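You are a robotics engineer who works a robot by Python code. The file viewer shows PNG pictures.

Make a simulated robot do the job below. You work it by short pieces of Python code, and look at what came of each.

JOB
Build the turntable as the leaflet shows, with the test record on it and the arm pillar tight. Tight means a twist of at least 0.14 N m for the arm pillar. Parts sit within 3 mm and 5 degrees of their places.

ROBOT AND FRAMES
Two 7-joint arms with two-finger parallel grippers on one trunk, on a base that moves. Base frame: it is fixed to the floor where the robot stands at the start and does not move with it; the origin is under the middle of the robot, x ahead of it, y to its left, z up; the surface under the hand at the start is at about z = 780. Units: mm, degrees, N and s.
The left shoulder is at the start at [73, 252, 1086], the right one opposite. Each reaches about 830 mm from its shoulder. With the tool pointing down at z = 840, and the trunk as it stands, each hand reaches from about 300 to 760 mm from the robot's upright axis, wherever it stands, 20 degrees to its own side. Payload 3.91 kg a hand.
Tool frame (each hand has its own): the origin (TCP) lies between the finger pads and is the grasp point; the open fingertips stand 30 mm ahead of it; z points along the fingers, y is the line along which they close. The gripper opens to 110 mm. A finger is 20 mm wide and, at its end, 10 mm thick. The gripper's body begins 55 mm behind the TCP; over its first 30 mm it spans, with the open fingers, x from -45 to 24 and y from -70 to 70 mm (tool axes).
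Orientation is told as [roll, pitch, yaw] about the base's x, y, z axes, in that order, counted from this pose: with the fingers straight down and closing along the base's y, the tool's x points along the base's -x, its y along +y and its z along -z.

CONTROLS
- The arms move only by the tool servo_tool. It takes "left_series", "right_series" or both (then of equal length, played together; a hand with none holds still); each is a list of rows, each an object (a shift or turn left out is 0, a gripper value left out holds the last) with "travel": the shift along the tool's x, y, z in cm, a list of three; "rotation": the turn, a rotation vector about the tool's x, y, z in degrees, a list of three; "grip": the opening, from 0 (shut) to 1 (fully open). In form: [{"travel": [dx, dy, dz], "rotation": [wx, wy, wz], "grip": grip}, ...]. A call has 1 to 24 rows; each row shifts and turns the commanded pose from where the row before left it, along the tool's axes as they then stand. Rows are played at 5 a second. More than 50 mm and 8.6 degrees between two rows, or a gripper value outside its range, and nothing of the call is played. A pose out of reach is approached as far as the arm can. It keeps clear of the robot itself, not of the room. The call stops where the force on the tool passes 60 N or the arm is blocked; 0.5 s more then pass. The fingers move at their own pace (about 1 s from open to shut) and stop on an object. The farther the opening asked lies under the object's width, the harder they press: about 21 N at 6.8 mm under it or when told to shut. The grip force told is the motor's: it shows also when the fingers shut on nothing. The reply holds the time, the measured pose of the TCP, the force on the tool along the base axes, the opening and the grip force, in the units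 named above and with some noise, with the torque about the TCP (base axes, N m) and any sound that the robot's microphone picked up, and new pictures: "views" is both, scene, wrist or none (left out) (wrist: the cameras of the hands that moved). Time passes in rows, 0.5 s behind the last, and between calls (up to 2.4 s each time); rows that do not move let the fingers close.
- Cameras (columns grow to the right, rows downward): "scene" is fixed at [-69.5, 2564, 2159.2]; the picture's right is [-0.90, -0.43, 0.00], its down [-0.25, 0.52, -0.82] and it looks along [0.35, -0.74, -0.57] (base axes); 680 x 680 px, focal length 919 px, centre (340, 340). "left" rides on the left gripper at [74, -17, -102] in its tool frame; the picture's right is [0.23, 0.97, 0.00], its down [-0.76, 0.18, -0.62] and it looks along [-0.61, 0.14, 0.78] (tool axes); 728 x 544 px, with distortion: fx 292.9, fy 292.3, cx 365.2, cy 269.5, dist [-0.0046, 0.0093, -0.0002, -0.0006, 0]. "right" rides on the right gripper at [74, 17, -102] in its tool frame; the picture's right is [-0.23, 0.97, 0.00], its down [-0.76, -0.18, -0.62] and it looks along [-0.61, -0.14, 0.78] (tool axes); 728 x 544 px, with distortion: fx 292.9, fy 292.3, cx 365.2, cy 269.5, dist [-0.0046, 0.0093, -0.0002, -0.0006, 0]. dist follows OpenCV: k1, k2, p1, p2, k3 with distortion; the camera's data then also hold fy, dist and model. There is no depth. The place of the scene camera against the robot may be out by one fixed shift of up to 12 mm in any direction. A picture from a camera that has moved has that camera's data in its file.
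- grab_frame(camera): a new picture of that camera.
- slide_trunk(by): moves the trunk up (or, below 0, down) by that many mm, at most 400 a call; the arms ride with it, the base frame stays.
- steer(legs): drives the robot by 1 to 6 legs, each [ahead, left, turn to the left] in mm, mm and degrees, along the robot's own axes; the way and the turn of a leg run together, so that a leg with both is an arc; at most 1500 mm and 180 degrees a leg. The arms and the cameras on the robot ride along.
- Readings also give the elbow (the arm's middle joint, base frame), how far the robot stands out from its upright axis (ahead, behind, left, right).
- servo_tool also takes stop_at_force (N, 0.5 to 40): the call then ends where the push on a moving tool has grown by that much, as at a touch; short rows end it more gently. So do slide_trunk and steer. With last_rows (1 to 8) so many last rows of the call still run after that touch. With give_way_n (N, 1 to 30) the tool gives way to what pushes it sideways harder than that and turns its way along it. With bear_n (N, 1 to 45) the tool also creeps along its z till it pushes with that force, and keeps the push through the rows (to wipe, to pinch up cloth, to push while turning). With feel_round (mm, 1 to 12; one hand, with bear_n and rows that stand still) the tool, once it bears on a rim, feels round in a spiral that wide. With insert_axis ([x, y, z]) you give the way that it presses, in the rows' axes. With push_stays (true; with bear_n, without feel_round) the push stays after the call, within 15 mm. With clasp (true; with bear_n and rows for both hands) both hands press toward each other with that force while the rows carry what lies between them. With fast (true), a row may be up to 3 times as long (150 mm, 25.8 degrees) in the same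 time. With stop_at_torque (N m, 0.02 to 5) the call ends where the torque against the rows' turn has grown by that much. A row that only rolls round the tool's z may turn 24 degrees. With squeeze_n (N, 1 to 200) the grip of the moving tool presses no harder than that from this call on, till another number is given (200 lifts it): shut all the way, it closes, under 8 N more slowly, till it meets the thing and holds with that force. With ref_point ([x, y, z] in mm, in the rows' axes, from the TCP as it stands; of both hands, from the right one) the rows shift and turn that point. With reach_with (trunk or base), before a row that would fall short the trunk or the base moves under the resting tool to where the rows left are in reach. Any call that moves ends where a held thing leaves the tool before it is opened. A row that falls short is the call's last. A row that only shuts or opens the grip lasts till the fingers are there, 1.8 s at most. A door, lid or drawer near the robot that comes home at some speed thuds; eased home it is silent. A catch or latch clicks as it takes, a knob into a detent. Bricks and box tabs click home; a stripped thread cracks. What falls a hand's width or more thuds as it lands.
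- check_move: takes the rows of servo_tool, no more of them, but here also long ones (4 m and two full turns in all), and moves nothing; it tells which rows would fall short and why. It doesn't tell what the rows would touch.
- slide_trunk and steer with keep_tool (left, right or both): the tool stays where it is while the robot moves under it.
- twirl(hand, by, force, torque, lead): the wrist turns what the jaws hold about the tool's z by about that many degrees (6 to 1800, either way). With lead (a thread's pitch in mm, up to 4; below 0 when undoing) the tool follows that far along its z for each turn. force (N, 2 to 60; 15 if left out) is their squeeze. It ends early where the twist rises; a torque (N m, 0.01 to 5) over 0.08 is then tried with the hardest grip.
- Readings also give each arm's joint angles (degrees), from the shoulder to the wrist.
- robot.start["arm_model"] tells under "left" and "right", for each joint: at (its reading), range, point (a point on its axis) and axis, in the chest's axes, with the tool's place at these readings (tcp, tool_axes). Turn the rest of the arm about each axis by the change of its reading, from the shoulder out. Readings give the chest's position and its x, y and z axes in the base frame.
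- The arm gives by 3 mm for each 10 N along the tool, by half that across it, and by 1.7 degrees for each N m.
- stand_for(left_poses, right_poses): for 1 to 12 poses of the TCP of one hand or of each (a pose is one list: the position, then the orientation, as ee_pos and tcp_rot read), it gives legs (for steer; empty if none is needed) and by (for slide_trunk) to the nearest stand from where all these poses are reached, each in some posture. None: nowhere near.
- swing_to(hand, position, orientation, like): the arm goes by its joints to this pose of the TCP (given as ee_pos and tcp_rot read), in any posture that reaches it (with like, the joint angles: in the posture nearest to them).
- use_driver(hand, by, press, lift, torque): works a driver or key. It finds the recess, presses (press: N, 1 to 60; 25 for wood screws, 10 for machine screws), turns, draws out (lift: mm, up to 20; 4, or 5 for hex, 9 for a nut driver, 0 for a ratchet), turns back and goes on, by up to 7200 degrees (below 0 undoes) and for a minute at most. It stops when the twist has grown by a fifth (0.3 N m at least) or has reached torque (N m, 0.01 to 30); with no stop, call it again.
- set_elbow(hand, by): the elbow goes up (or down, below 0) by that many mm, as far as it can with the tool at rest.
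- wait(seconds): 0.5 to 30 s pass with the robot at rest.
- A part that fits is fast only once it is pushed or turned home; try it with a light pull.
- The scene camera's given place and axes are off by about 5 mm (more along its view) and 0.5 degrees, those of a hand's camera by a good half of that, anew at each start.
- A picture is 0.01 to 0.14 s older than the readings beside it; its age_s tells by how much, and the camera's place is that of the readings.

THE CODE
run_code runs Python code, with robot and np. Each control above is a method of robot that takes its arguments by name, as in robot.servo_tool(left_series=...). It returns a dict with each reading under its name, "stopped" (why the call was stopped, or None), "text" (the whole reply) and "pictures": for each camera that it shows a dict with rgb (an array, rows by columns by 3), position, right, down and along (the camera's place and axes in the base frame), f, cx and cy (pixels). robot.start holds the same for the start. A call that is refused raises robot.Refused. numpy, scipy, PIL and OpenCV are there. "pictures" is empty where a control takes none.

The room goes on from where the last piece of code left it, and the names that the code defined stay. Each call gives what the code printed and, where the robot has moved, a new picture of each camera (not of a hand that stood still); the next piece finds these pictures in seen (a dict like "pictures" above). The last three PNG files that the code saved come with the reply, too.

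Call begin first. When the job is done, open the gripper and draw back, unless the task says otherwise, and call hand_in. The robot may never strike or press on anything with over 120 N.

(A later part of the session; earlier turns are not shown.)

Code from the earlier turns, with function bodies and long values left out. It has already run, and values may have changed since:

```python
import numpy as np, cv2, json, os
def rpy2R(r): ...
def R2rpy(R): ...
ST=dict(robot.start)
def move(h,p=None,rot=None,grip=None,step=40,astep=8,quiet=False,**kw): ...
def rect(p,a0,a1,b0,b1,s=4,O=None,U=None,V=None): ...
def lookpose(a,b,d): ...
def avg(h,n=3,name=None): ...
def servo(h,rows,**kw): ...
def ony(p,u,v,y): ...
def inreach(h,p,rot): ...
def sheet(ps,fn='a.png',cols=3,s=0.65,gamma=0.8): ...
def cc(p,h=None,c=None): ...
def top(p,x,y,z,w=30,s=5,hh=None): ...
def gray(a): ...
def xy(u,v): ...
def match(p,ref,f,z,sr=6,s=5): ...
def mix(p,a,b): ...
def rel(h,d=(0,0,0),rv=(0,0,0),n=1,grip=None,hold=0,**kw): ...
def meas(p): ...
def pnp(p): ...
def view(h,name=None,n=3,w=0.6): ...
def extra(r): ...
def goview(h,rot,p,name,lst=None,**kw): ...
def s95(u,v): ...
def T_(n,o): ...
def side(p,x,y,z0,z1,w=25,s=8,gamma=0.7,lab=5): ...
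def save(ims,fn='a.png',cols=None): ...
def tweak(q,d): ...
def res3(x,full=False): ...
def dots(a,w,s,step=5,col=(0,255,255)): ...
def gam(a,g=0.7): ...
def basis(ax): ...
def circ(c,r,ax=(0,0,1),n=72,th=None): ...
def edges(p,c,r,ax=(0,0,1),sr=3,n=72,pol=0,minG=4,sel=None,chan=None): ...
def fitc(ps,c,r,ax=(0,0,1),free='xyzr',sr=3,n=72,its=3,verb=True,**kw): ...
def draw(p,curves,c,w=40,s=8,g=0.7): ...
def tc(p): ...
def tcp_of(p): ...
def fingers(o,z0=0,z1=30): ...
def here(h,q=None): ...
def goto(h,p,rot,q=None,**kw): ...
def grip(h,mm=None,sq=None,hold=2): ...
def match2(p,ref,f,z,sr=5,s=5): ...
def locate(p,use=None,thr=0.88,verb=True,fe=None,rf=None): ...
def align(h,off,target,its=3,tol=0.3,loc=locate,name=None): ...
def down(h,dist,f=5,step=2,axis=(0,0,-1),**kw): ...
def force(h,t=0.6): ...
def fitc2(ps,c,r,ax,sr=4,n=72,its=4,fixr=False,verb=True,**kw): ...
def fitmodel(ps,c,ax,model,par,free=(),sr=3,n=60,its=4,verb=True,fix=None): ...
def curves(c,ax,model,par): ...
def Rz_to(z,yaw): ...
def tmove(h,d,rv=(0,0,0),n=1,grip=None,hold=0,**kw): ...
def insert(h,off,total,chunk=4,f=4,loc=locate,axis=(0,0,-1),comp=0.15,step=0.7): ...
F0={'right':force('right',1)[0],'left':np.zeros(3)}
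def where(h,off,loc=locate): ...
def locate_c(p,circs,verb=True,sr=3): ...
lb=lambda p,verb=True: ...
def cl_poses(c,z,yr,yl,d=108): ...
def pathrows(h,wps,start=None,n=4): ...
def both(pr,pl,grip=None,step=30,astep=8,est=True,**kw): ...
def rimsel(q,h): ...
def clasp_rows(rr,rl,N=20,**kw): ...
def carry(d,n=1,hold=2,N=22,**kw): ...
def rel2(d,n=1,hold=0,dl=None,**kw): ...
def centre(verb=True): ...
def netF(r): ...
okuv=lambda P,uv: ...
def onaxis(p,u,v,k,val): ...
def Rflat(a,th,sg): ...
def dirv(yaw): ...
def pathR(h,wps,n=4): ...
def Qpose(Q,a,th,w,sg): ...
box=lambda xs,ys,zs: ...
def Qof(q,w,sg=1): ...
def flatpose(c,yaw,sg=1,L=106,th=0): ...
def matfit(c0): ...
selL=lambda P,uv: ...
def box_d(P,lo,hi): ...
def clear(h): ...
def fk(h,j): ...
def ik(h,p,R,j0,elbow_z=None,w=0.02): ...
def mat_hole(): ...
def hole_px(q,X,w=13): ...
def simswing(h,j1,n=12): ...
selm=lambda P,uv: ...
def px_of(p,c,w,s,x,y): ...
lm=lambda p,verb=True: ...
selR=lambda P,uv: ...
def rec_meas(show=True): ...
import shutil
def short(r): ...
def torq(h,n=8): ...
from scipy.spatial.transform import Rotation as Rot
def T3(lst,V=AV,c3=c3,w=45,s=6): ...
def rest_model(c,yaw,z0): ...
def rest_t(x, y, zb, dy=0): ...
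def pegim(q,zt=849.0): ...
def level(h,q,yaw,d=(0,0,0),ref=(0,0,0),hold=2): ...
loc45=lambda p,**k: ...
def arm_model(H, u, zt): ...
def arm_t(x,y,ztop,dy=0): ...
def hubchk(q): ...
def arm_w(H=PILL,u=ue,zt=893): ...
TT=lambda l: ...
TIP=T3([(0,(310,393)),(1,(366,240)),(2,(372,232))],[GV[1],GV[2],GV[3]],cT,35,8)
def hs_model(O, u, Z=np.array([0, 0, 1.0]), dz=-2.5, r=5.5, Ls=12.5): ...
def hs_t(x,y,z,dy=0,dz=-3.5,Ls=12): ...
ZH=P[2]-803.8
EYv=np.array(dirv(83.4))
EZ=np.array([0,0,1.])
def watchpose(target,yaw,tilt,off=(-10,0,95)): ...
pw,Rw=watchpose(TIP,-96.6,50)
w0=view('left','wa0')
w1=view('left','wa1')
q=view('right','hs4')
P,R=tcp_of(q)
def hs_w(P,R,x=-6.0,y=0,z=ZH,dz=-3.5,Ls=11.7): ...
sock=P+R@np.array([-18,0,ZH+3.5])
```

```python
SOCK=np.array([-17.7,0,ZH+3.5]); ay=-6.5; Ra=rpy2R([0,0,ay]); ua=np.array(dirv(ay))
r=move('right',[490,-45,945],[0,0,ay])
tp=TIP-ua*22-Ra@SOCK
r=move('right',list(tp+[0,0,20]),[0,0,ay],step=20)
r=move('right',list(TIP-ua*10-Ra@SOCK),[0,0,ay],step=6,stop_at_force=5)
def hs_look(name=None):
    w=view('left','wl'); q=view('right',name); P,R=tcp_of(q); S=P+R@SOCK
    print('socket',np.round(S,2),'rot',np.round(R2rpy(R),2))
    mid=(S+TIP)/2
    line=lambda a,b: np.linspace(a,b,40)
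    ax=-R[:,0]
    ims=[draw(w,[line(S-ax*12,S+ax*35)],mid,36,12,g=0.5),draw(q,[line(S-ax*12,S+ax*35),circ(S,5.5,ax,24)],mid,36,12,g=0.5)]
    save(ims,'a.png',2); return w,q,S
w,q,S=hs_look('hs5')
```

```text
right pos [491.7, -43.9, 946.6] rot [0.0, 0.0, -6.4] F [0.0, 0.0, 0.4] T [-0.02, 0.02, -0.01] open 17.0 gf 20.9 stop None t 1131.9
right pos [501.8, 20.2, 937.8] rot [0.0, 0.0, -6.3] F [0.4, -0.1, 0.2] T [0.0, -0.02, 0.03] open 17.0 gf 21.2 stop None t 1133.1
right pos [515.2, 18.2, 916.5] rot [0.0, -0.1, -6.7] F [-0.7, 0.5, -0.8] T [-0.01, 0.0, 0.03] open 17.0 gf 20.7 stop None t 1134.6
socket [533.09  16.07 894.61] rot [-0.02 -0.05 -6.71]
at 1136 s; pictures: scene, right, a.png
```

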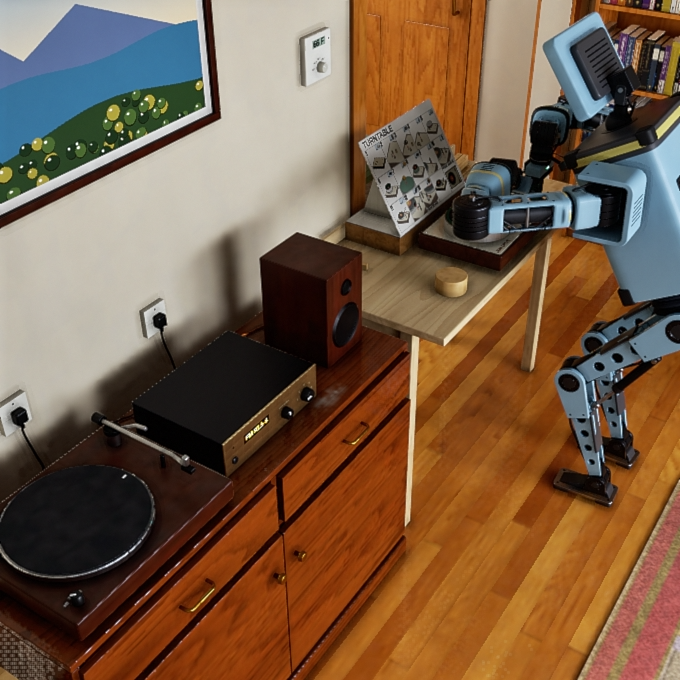

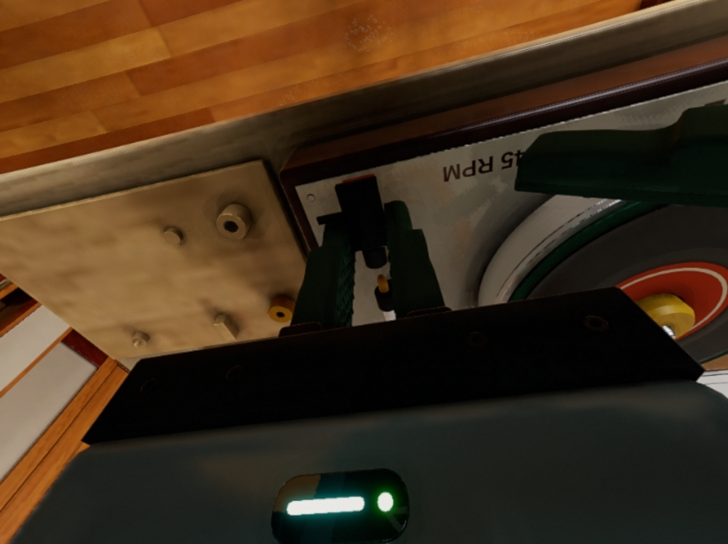

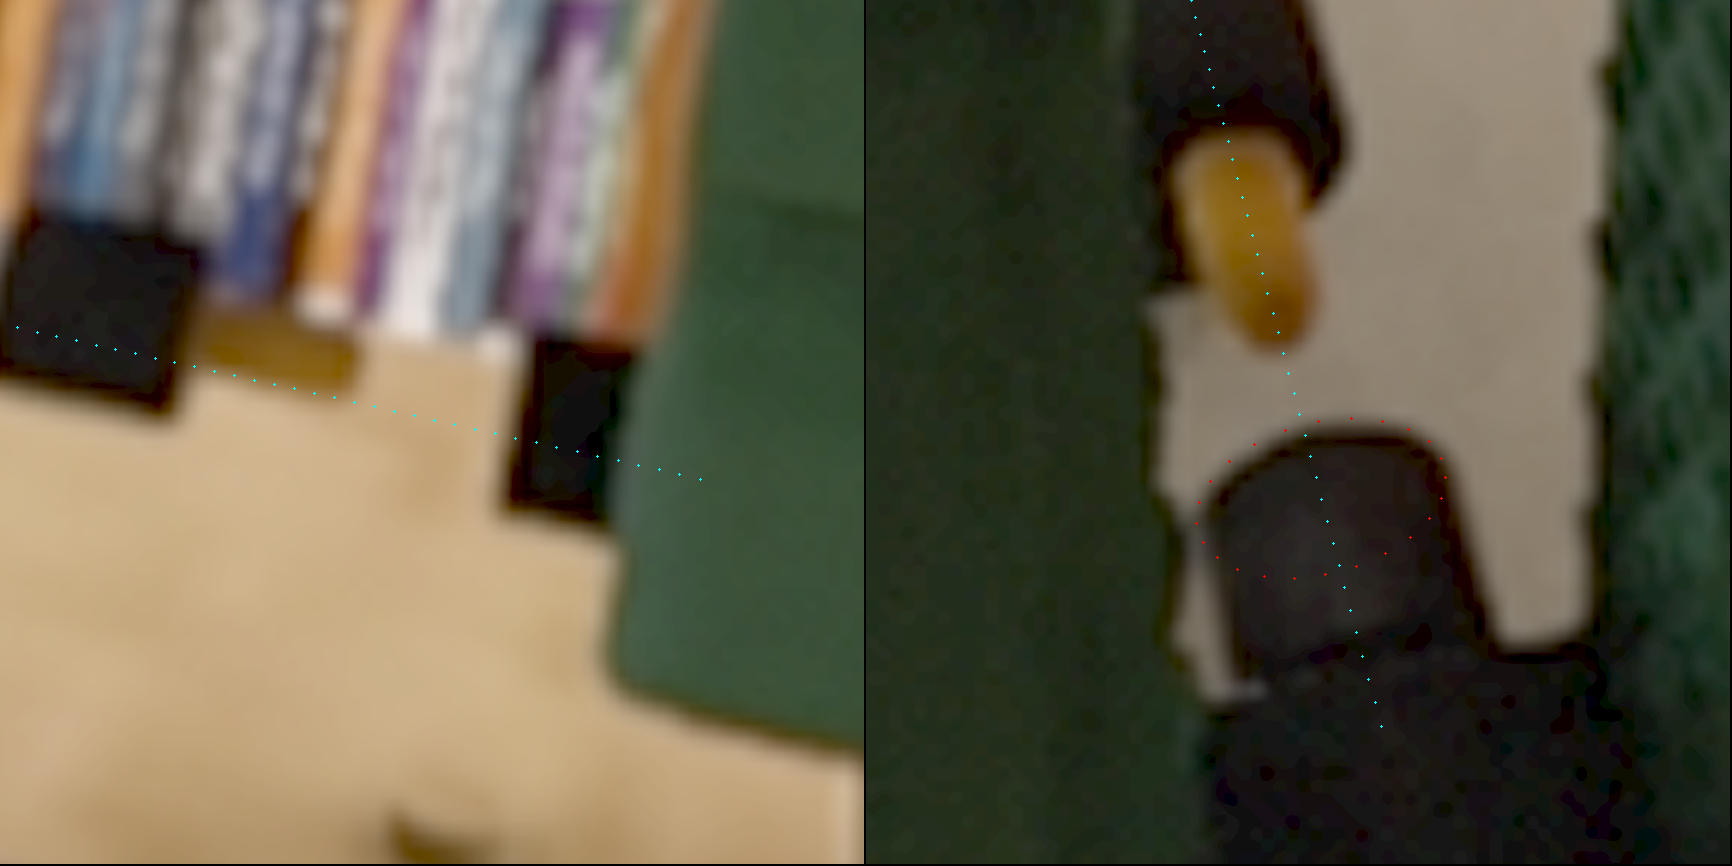

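```python
r=rel('right',tuple(ua*5.5+EYv*0.35+EZ*0.9),n=4,hold=3,stop_at_force=4)
w,q,S=hs_look('hs6')
```

```text
socket [537.65  16.77 895.15] rot [-0.   -0.04 -6.77]
at 1139 s; pictures: scene, right, a.png
```

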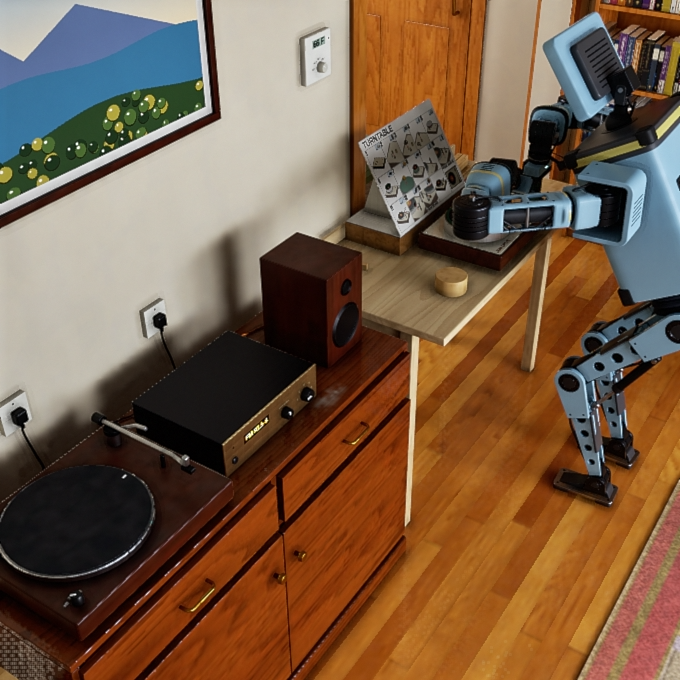

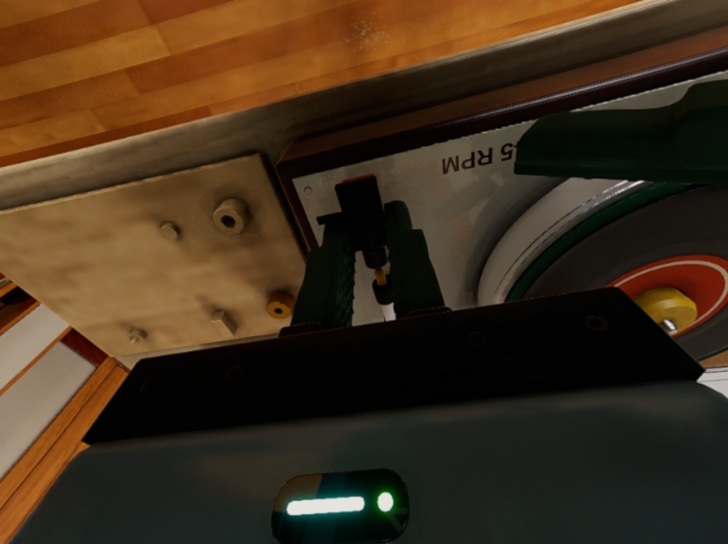

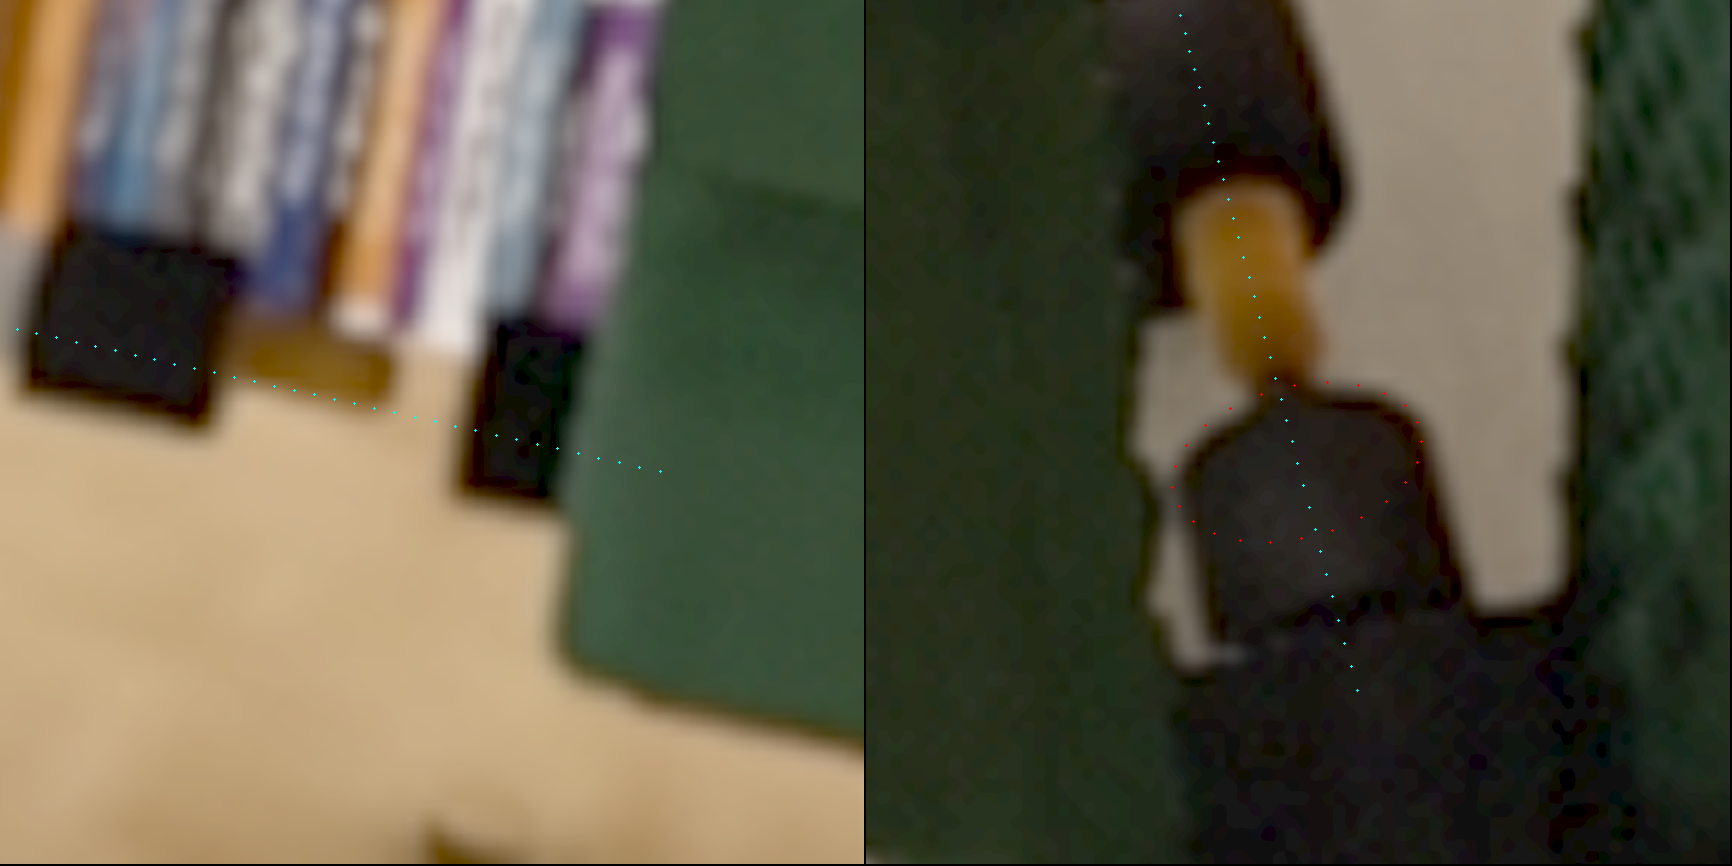

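```python
F0['right']=force('right',1)[0]
r=down('right',9.8,f=4,step=0.7,axis=tuple(ua)); print(force('right',0.8))
w,q,S=hs_look('hs7'); shutil.copy('a.png','b.png')
if not r['stopped']:
    r=down('right',8.4,f=4,step=0.6,axis=tuple(ua)); print(force('right',0.8))
    w,q,S=hs_look('hs8')
```

```text
>> stopped in row 15 (right hand): the force on the tool changed by as much as was asked; the commanded pose now lies on the row's line, as far along as the tool got
right pos [528.9, 17.9, 916.6] rot [0.0, -0.1, -6.7] F [0.0, -0.5, 0.8] T [0.0, 0.02, 0.01] open 17.0 gf 21.3 stop stopped in row 15 (right hand): the force on the tool changed by as much as was asked; the commanded pose now lies on the row's line, as far along as the tool got t 1143.2
(array([-0.14,  0.15,  0.06]), array([0.01, 0.  , 0.  ]))
socket [546.3   15.86 894.73] rot [-0.03 -0.06 -6.75]
at 1145 s; pictures: scene, right, a.png, b.png
```

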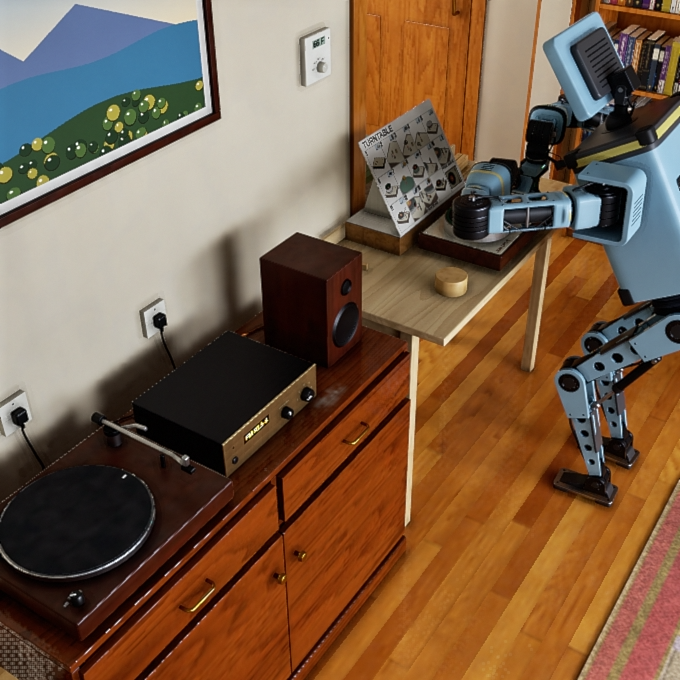

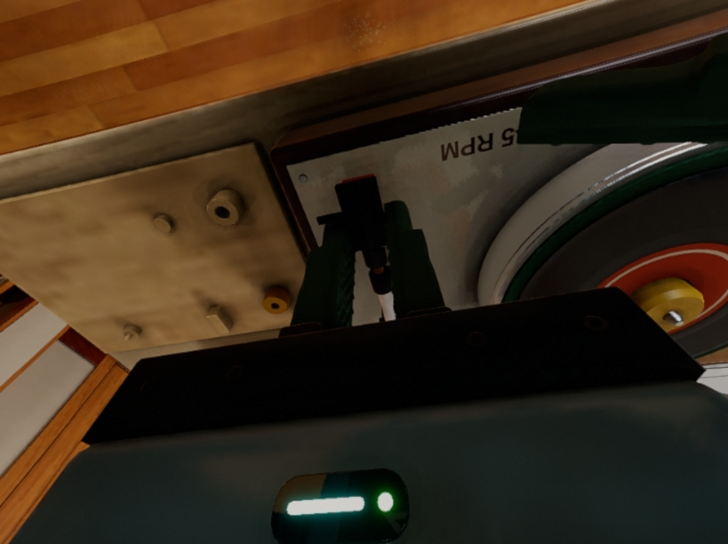

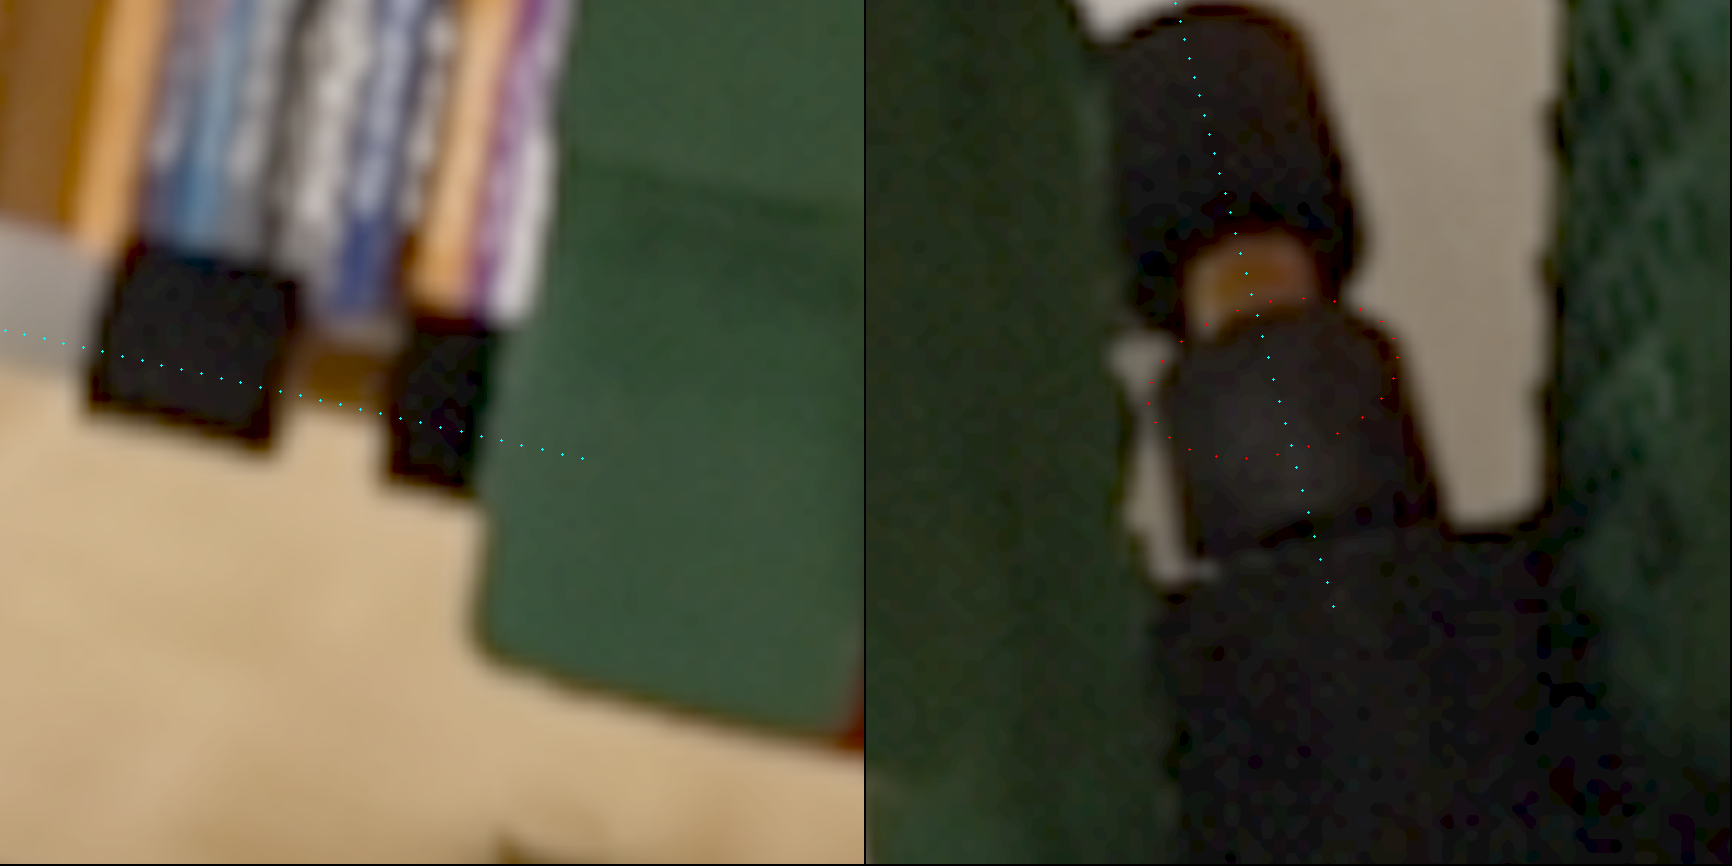

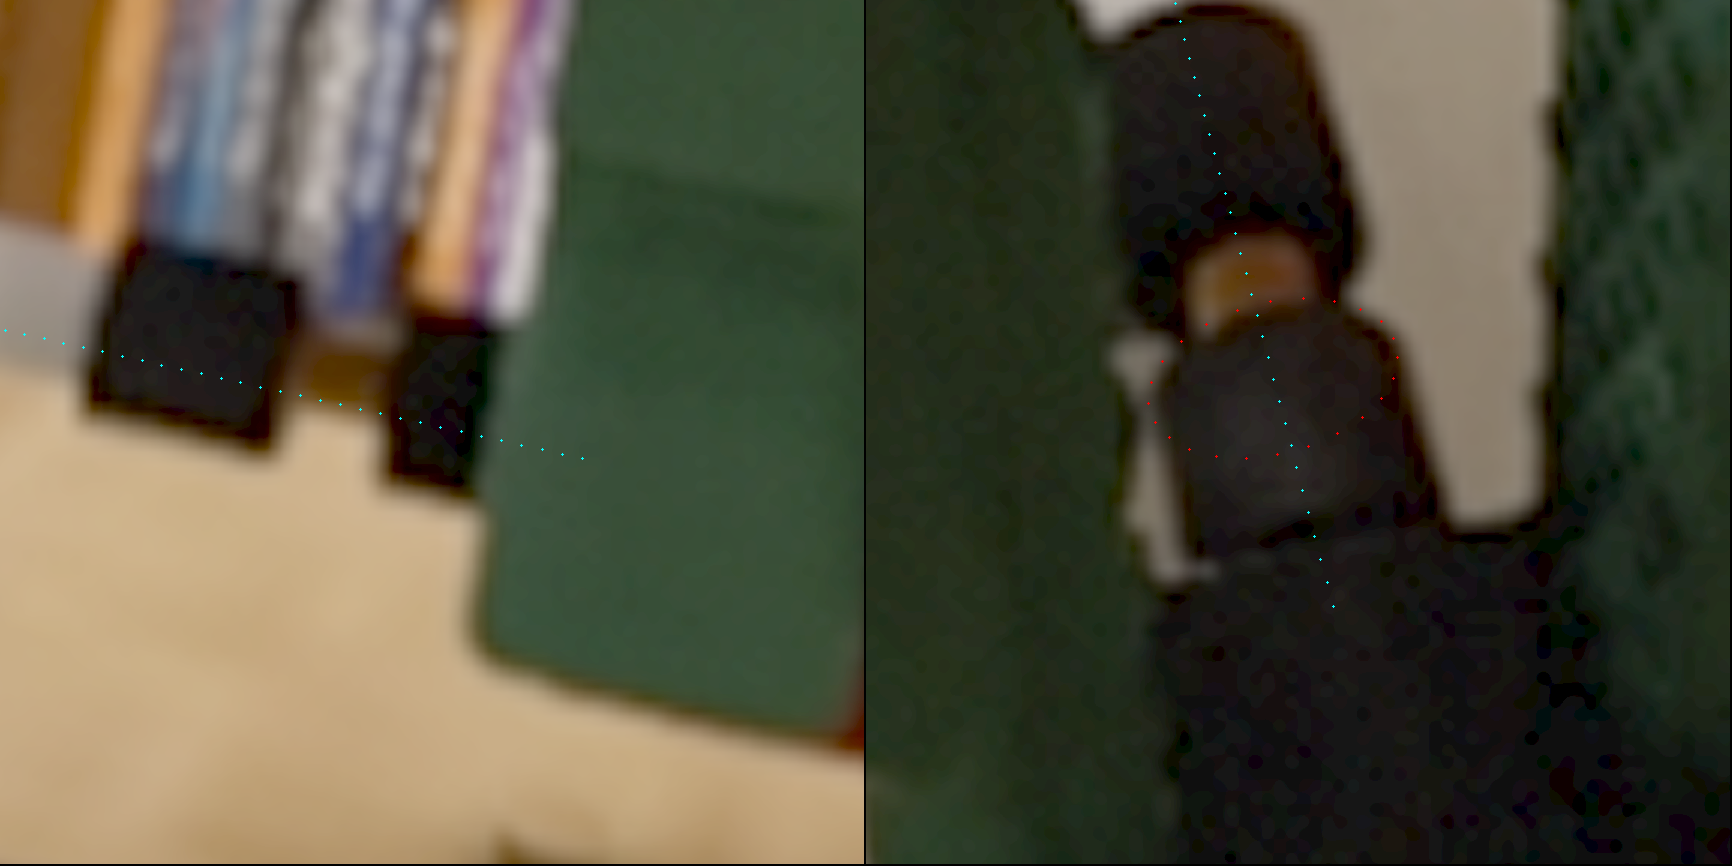

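```python
def creep(h,u,n,step,fmax,F0_):
    for i in range(n):
        r=rel(h,tuple(u*step),n=2,hold=2); extra(r)
        F,T=force(h,0.5); F=F-F0_; fa=-F@u
        print(i,'pos',ST[h+'_ee_pos'],'axial',round(float(fa),1),'F',np.round(F,1),'T',T)
        if fa>fmax or r.get('heard'): return r
    return r
r=creep('right',ua,9,1.0,9,F0['right'])
w,q,S=hs_look('hs8')
```

```text
0 pos [529.1, 17.6, 916.7] axial 2.6 F [-2.6  0.   0.4] T [ 0.    0.06 -0.01]
1 pos [529.2, 17.4, 916.8] axial 4.0 F [-4.   0.4  0.2] T [ 0.04  0.05 -0.02]
2 pos [528.8, 16.1, 916.5] axial 6.1 F [-6.1  0.6 -0.2] T [0.01 0.15 0.  ]
3 pos [530.8, 18.7, 917.9] axial 8.0 F [-8.   0.8  0.5] T [-0.01  0.15 -0.04]
4 pos [530.9, 18.7, 917.9] axial 7.8 F [-7.8  0.6  0.4] T [0.03 0.11 0.02]
5 pos [533.3, 16.8, 918.2] axial 6.1 F [-6.1  0.6  0.2] T [0.02 0.08 0.01]
  >> heard: snap
  >> heard: snap
6 pos [533.3, 17.5, 916.9] axial 5.7 F [-5.7  0.8  0.1] T [ 0.03  0.12 -0.01]
socket [551.33  15.28 894.41] rot [-0.07  0.37 -6.7 ]
at 1156 s; pictures: scene, right, a.png
```

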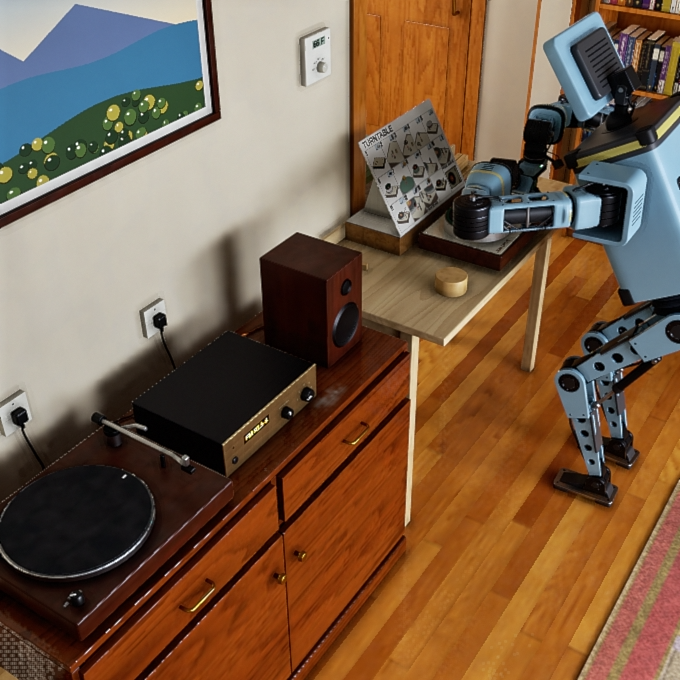

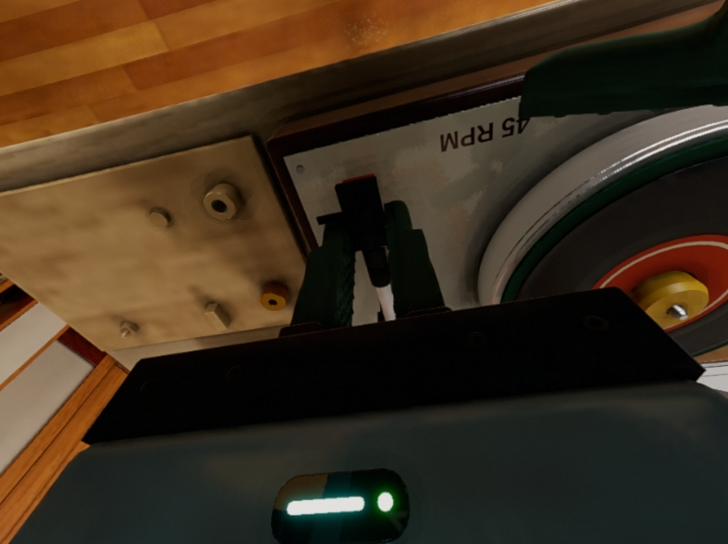

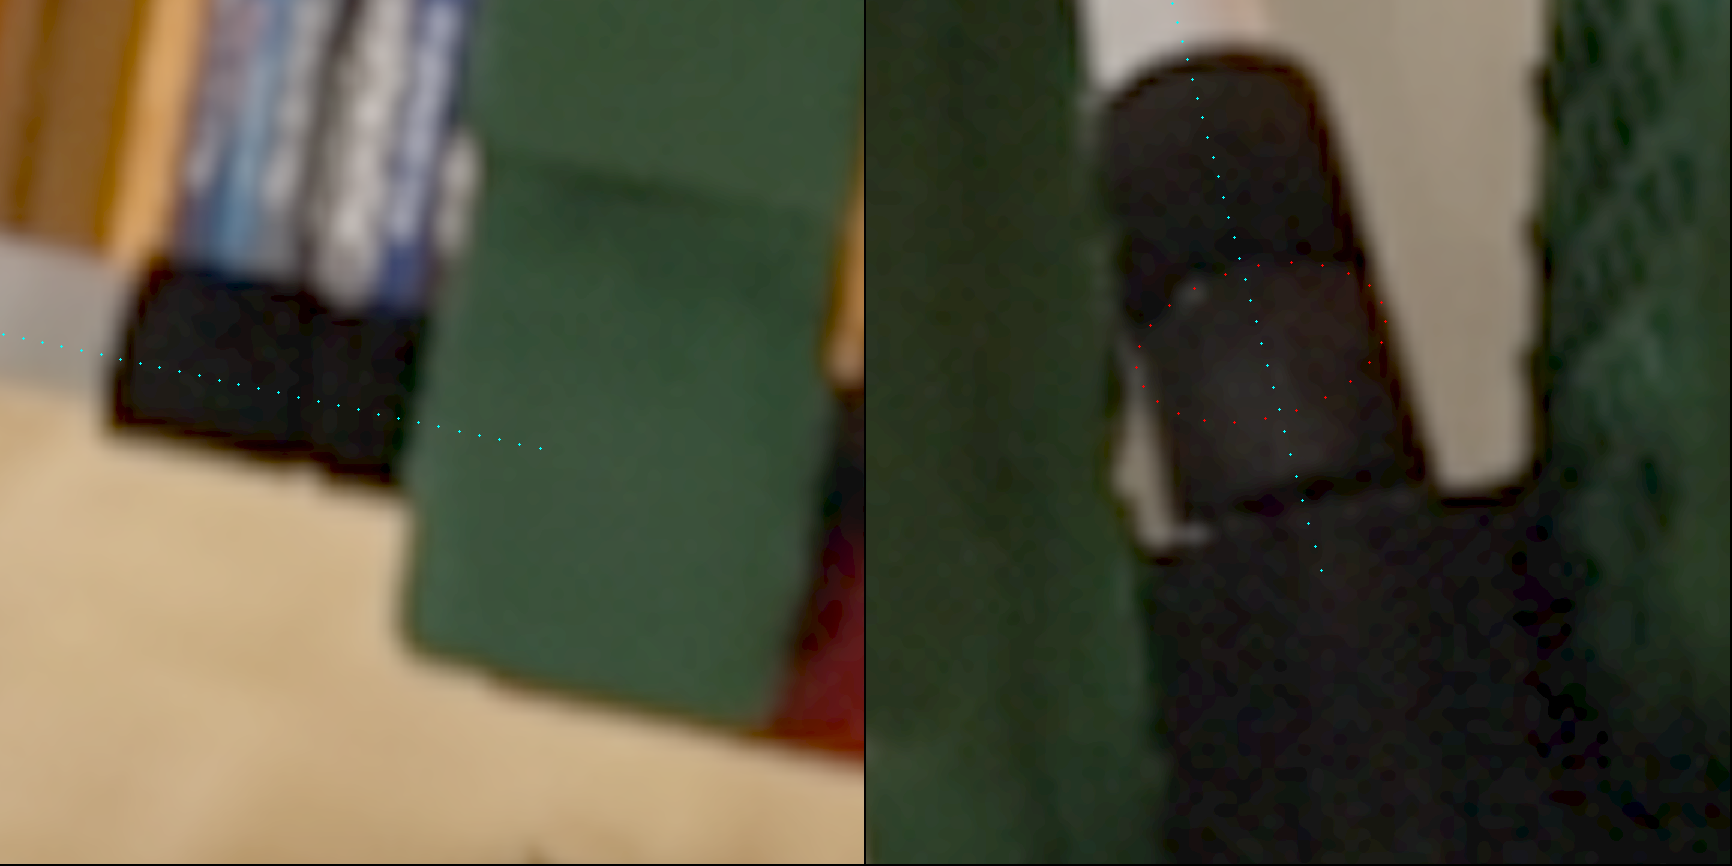

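```python
r=creep('right',ua,3,0.8,8.5,F0['right'])
w,q,S=hs_look('hs9'); shutil.copy('a.png','b.png')
F,T=force('right',0.6); fa=-(F-F0['right'])@ua
r=rel('right',tuple(-ua*(fa*0.42)),n=3,hold=2); print(force('right',0.6))
r=rel('right',tuple(-ua*1.0),n=2,hold=2); print('pull',force('right',0.6))
w,q,S=hs_look('hs10')
F,T=force('right',0.6); fa=-(F-F0['right'])@ua
r=rel('right',tuple(-ua*(fa*0.4)),n=2,hold=2); print(force('right',0.6))
```

```text
0 pos [533.3, 17.5, 916.9] axial 6.2 F [-6.1  0.7  0.6] T [ 0.01  0.13 -0.01]
1 pos [533.5, 17.1, 916.5] axial 7.1 F [-7.   1.2  1.4] T [0.02 0.09 0.03]
2 pos [533.7, 17.8, 916.6] axial 11.0 F [-11.    1.1   2.1] T [ 0.01  0.17 -0.02]
socket [551.94  15.25 894.53] rot [-0.08  0.54 -6.51]
(array([ 0.3 , -0.15,  0.06]), array([-0.05,  0.01,  0.06]))
pull (array([ 2.79,  0.1 , -0.34]), array([-0.01, -0.07,  0.02]))
socket [551.3   14.13 895.68] rot [-0.02 -0.15 -6.72]
(array([ 0.42, -0.15,  0.2 ]), array([ 0.01,  0.01, -0.02]))
at 1169 s; pictures: scene, b.png, a.png
```

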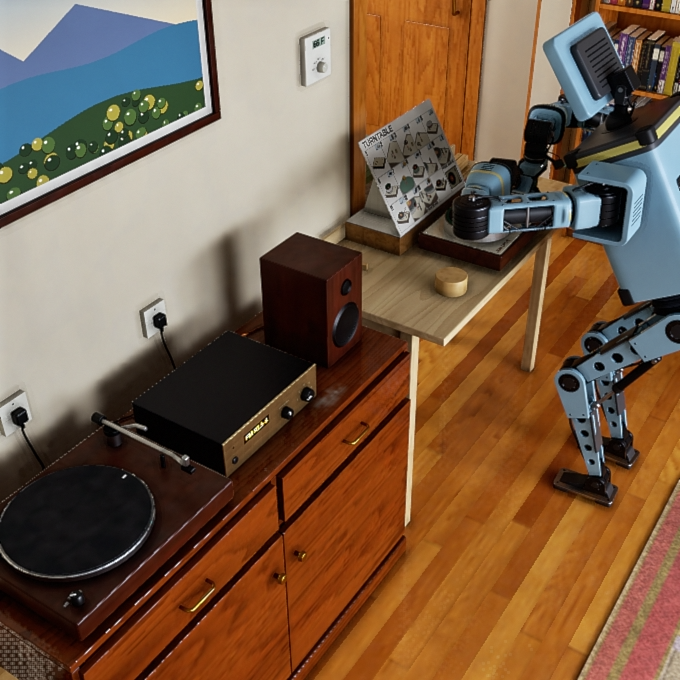

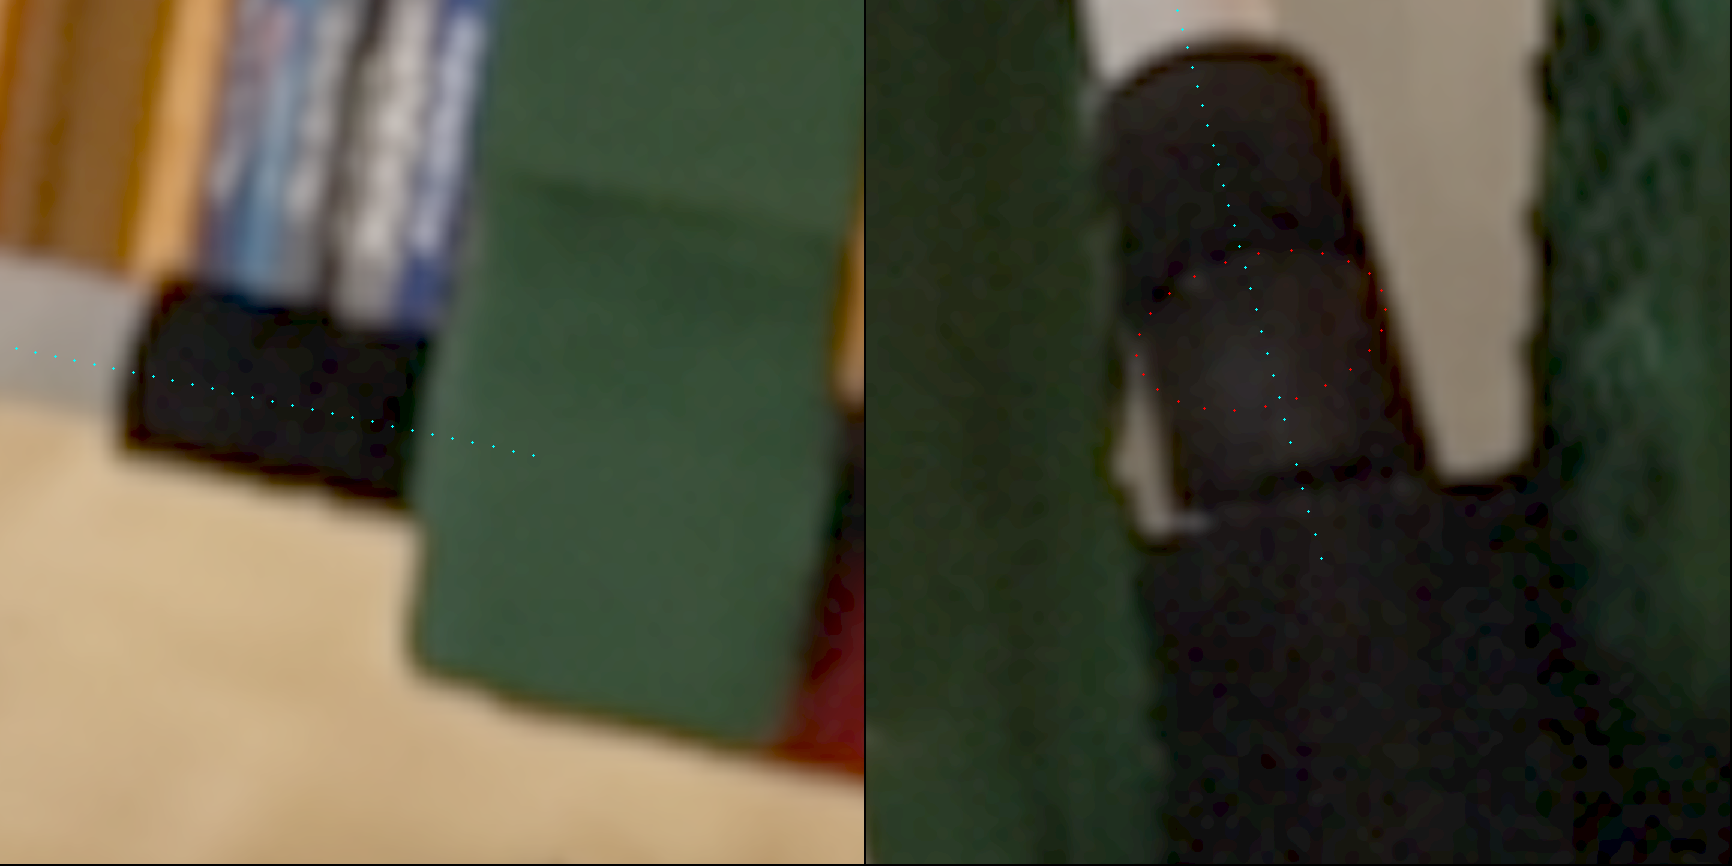

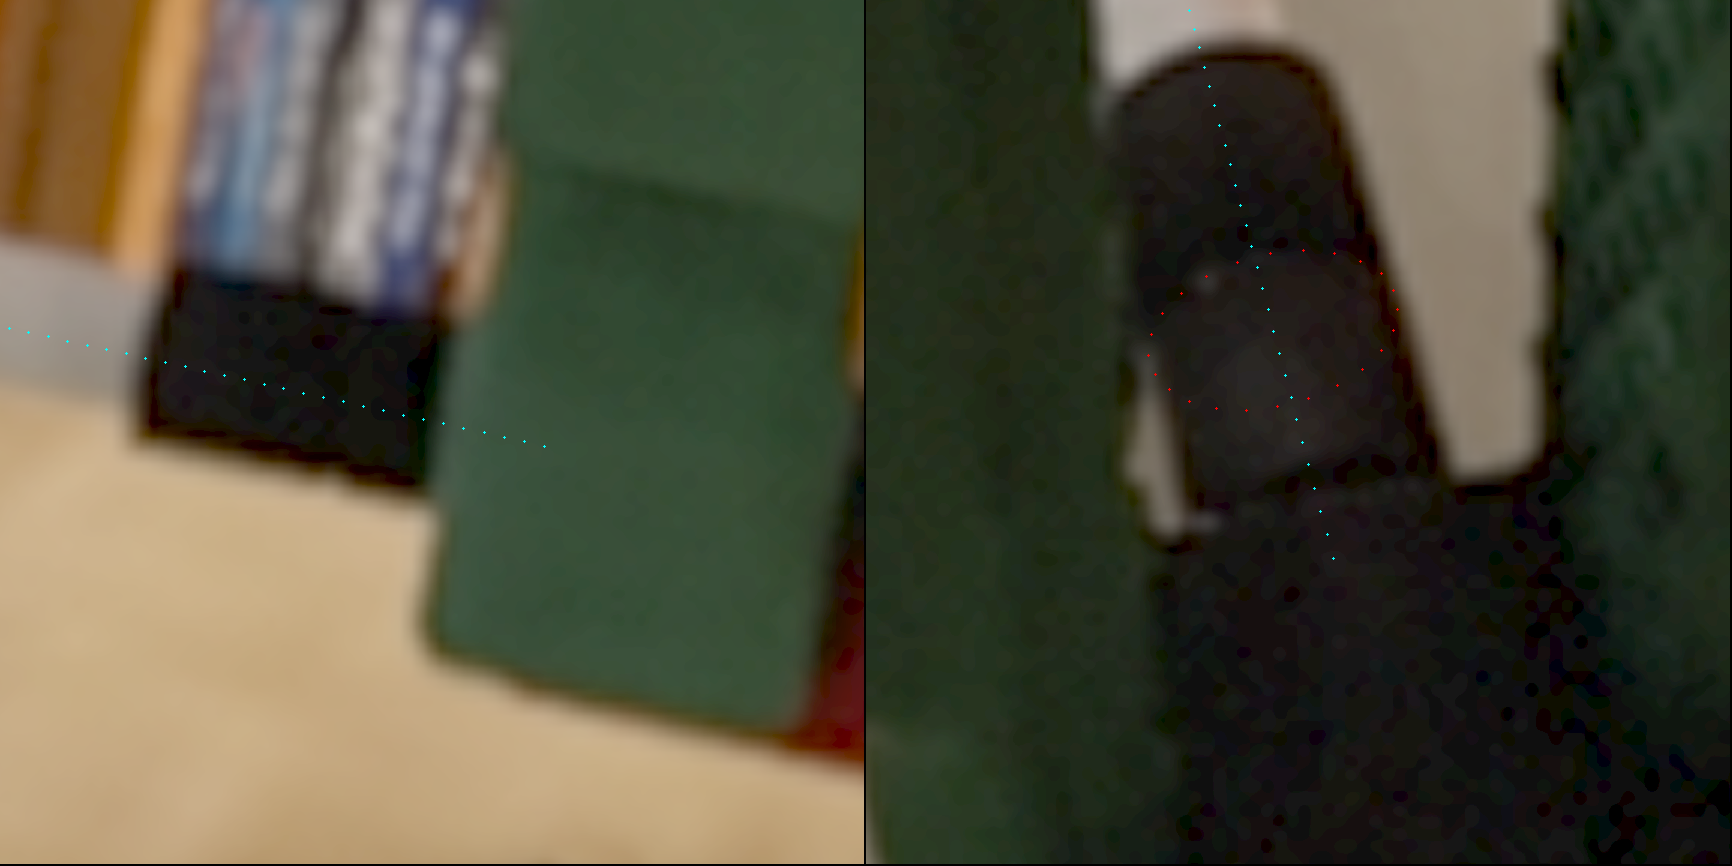

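```python
grip('right',32)
r=rel('right',tuple(EZ*35+ua*1),n=7,stop_at_force=4)
r=rel('right',(0,-30,20),n=3)
w=view('left','wa2'); q=view('right','hs11')
save([draw(w,[],TIP+ua*75,150,5,g=0.55)],'b.png')
Oh=TIP+ua*(10-11.7)+EZ*3.5-EZ*0.5
save([draw(q,hs_model(Oh,ua,dz=-3.5,Ls=11.7),Oh,70,6,g=0.5),draw(w,hs_model(Oh,ua,dz=-3.5,Ls=11.7),Oh,50,8,g=0.5)],'a.png',2)
```

```text
right pos [533.2, 16.1, 918.3] rot [0.0, 0.0, -6.7] F [1.1, 0.5, -1.0] T [-0.01, 0.03, 0.01] open 32.2 gf 0.0 stop None t 1169.7
at 1174 s; pictures: scene, right, b.png, a.png
```

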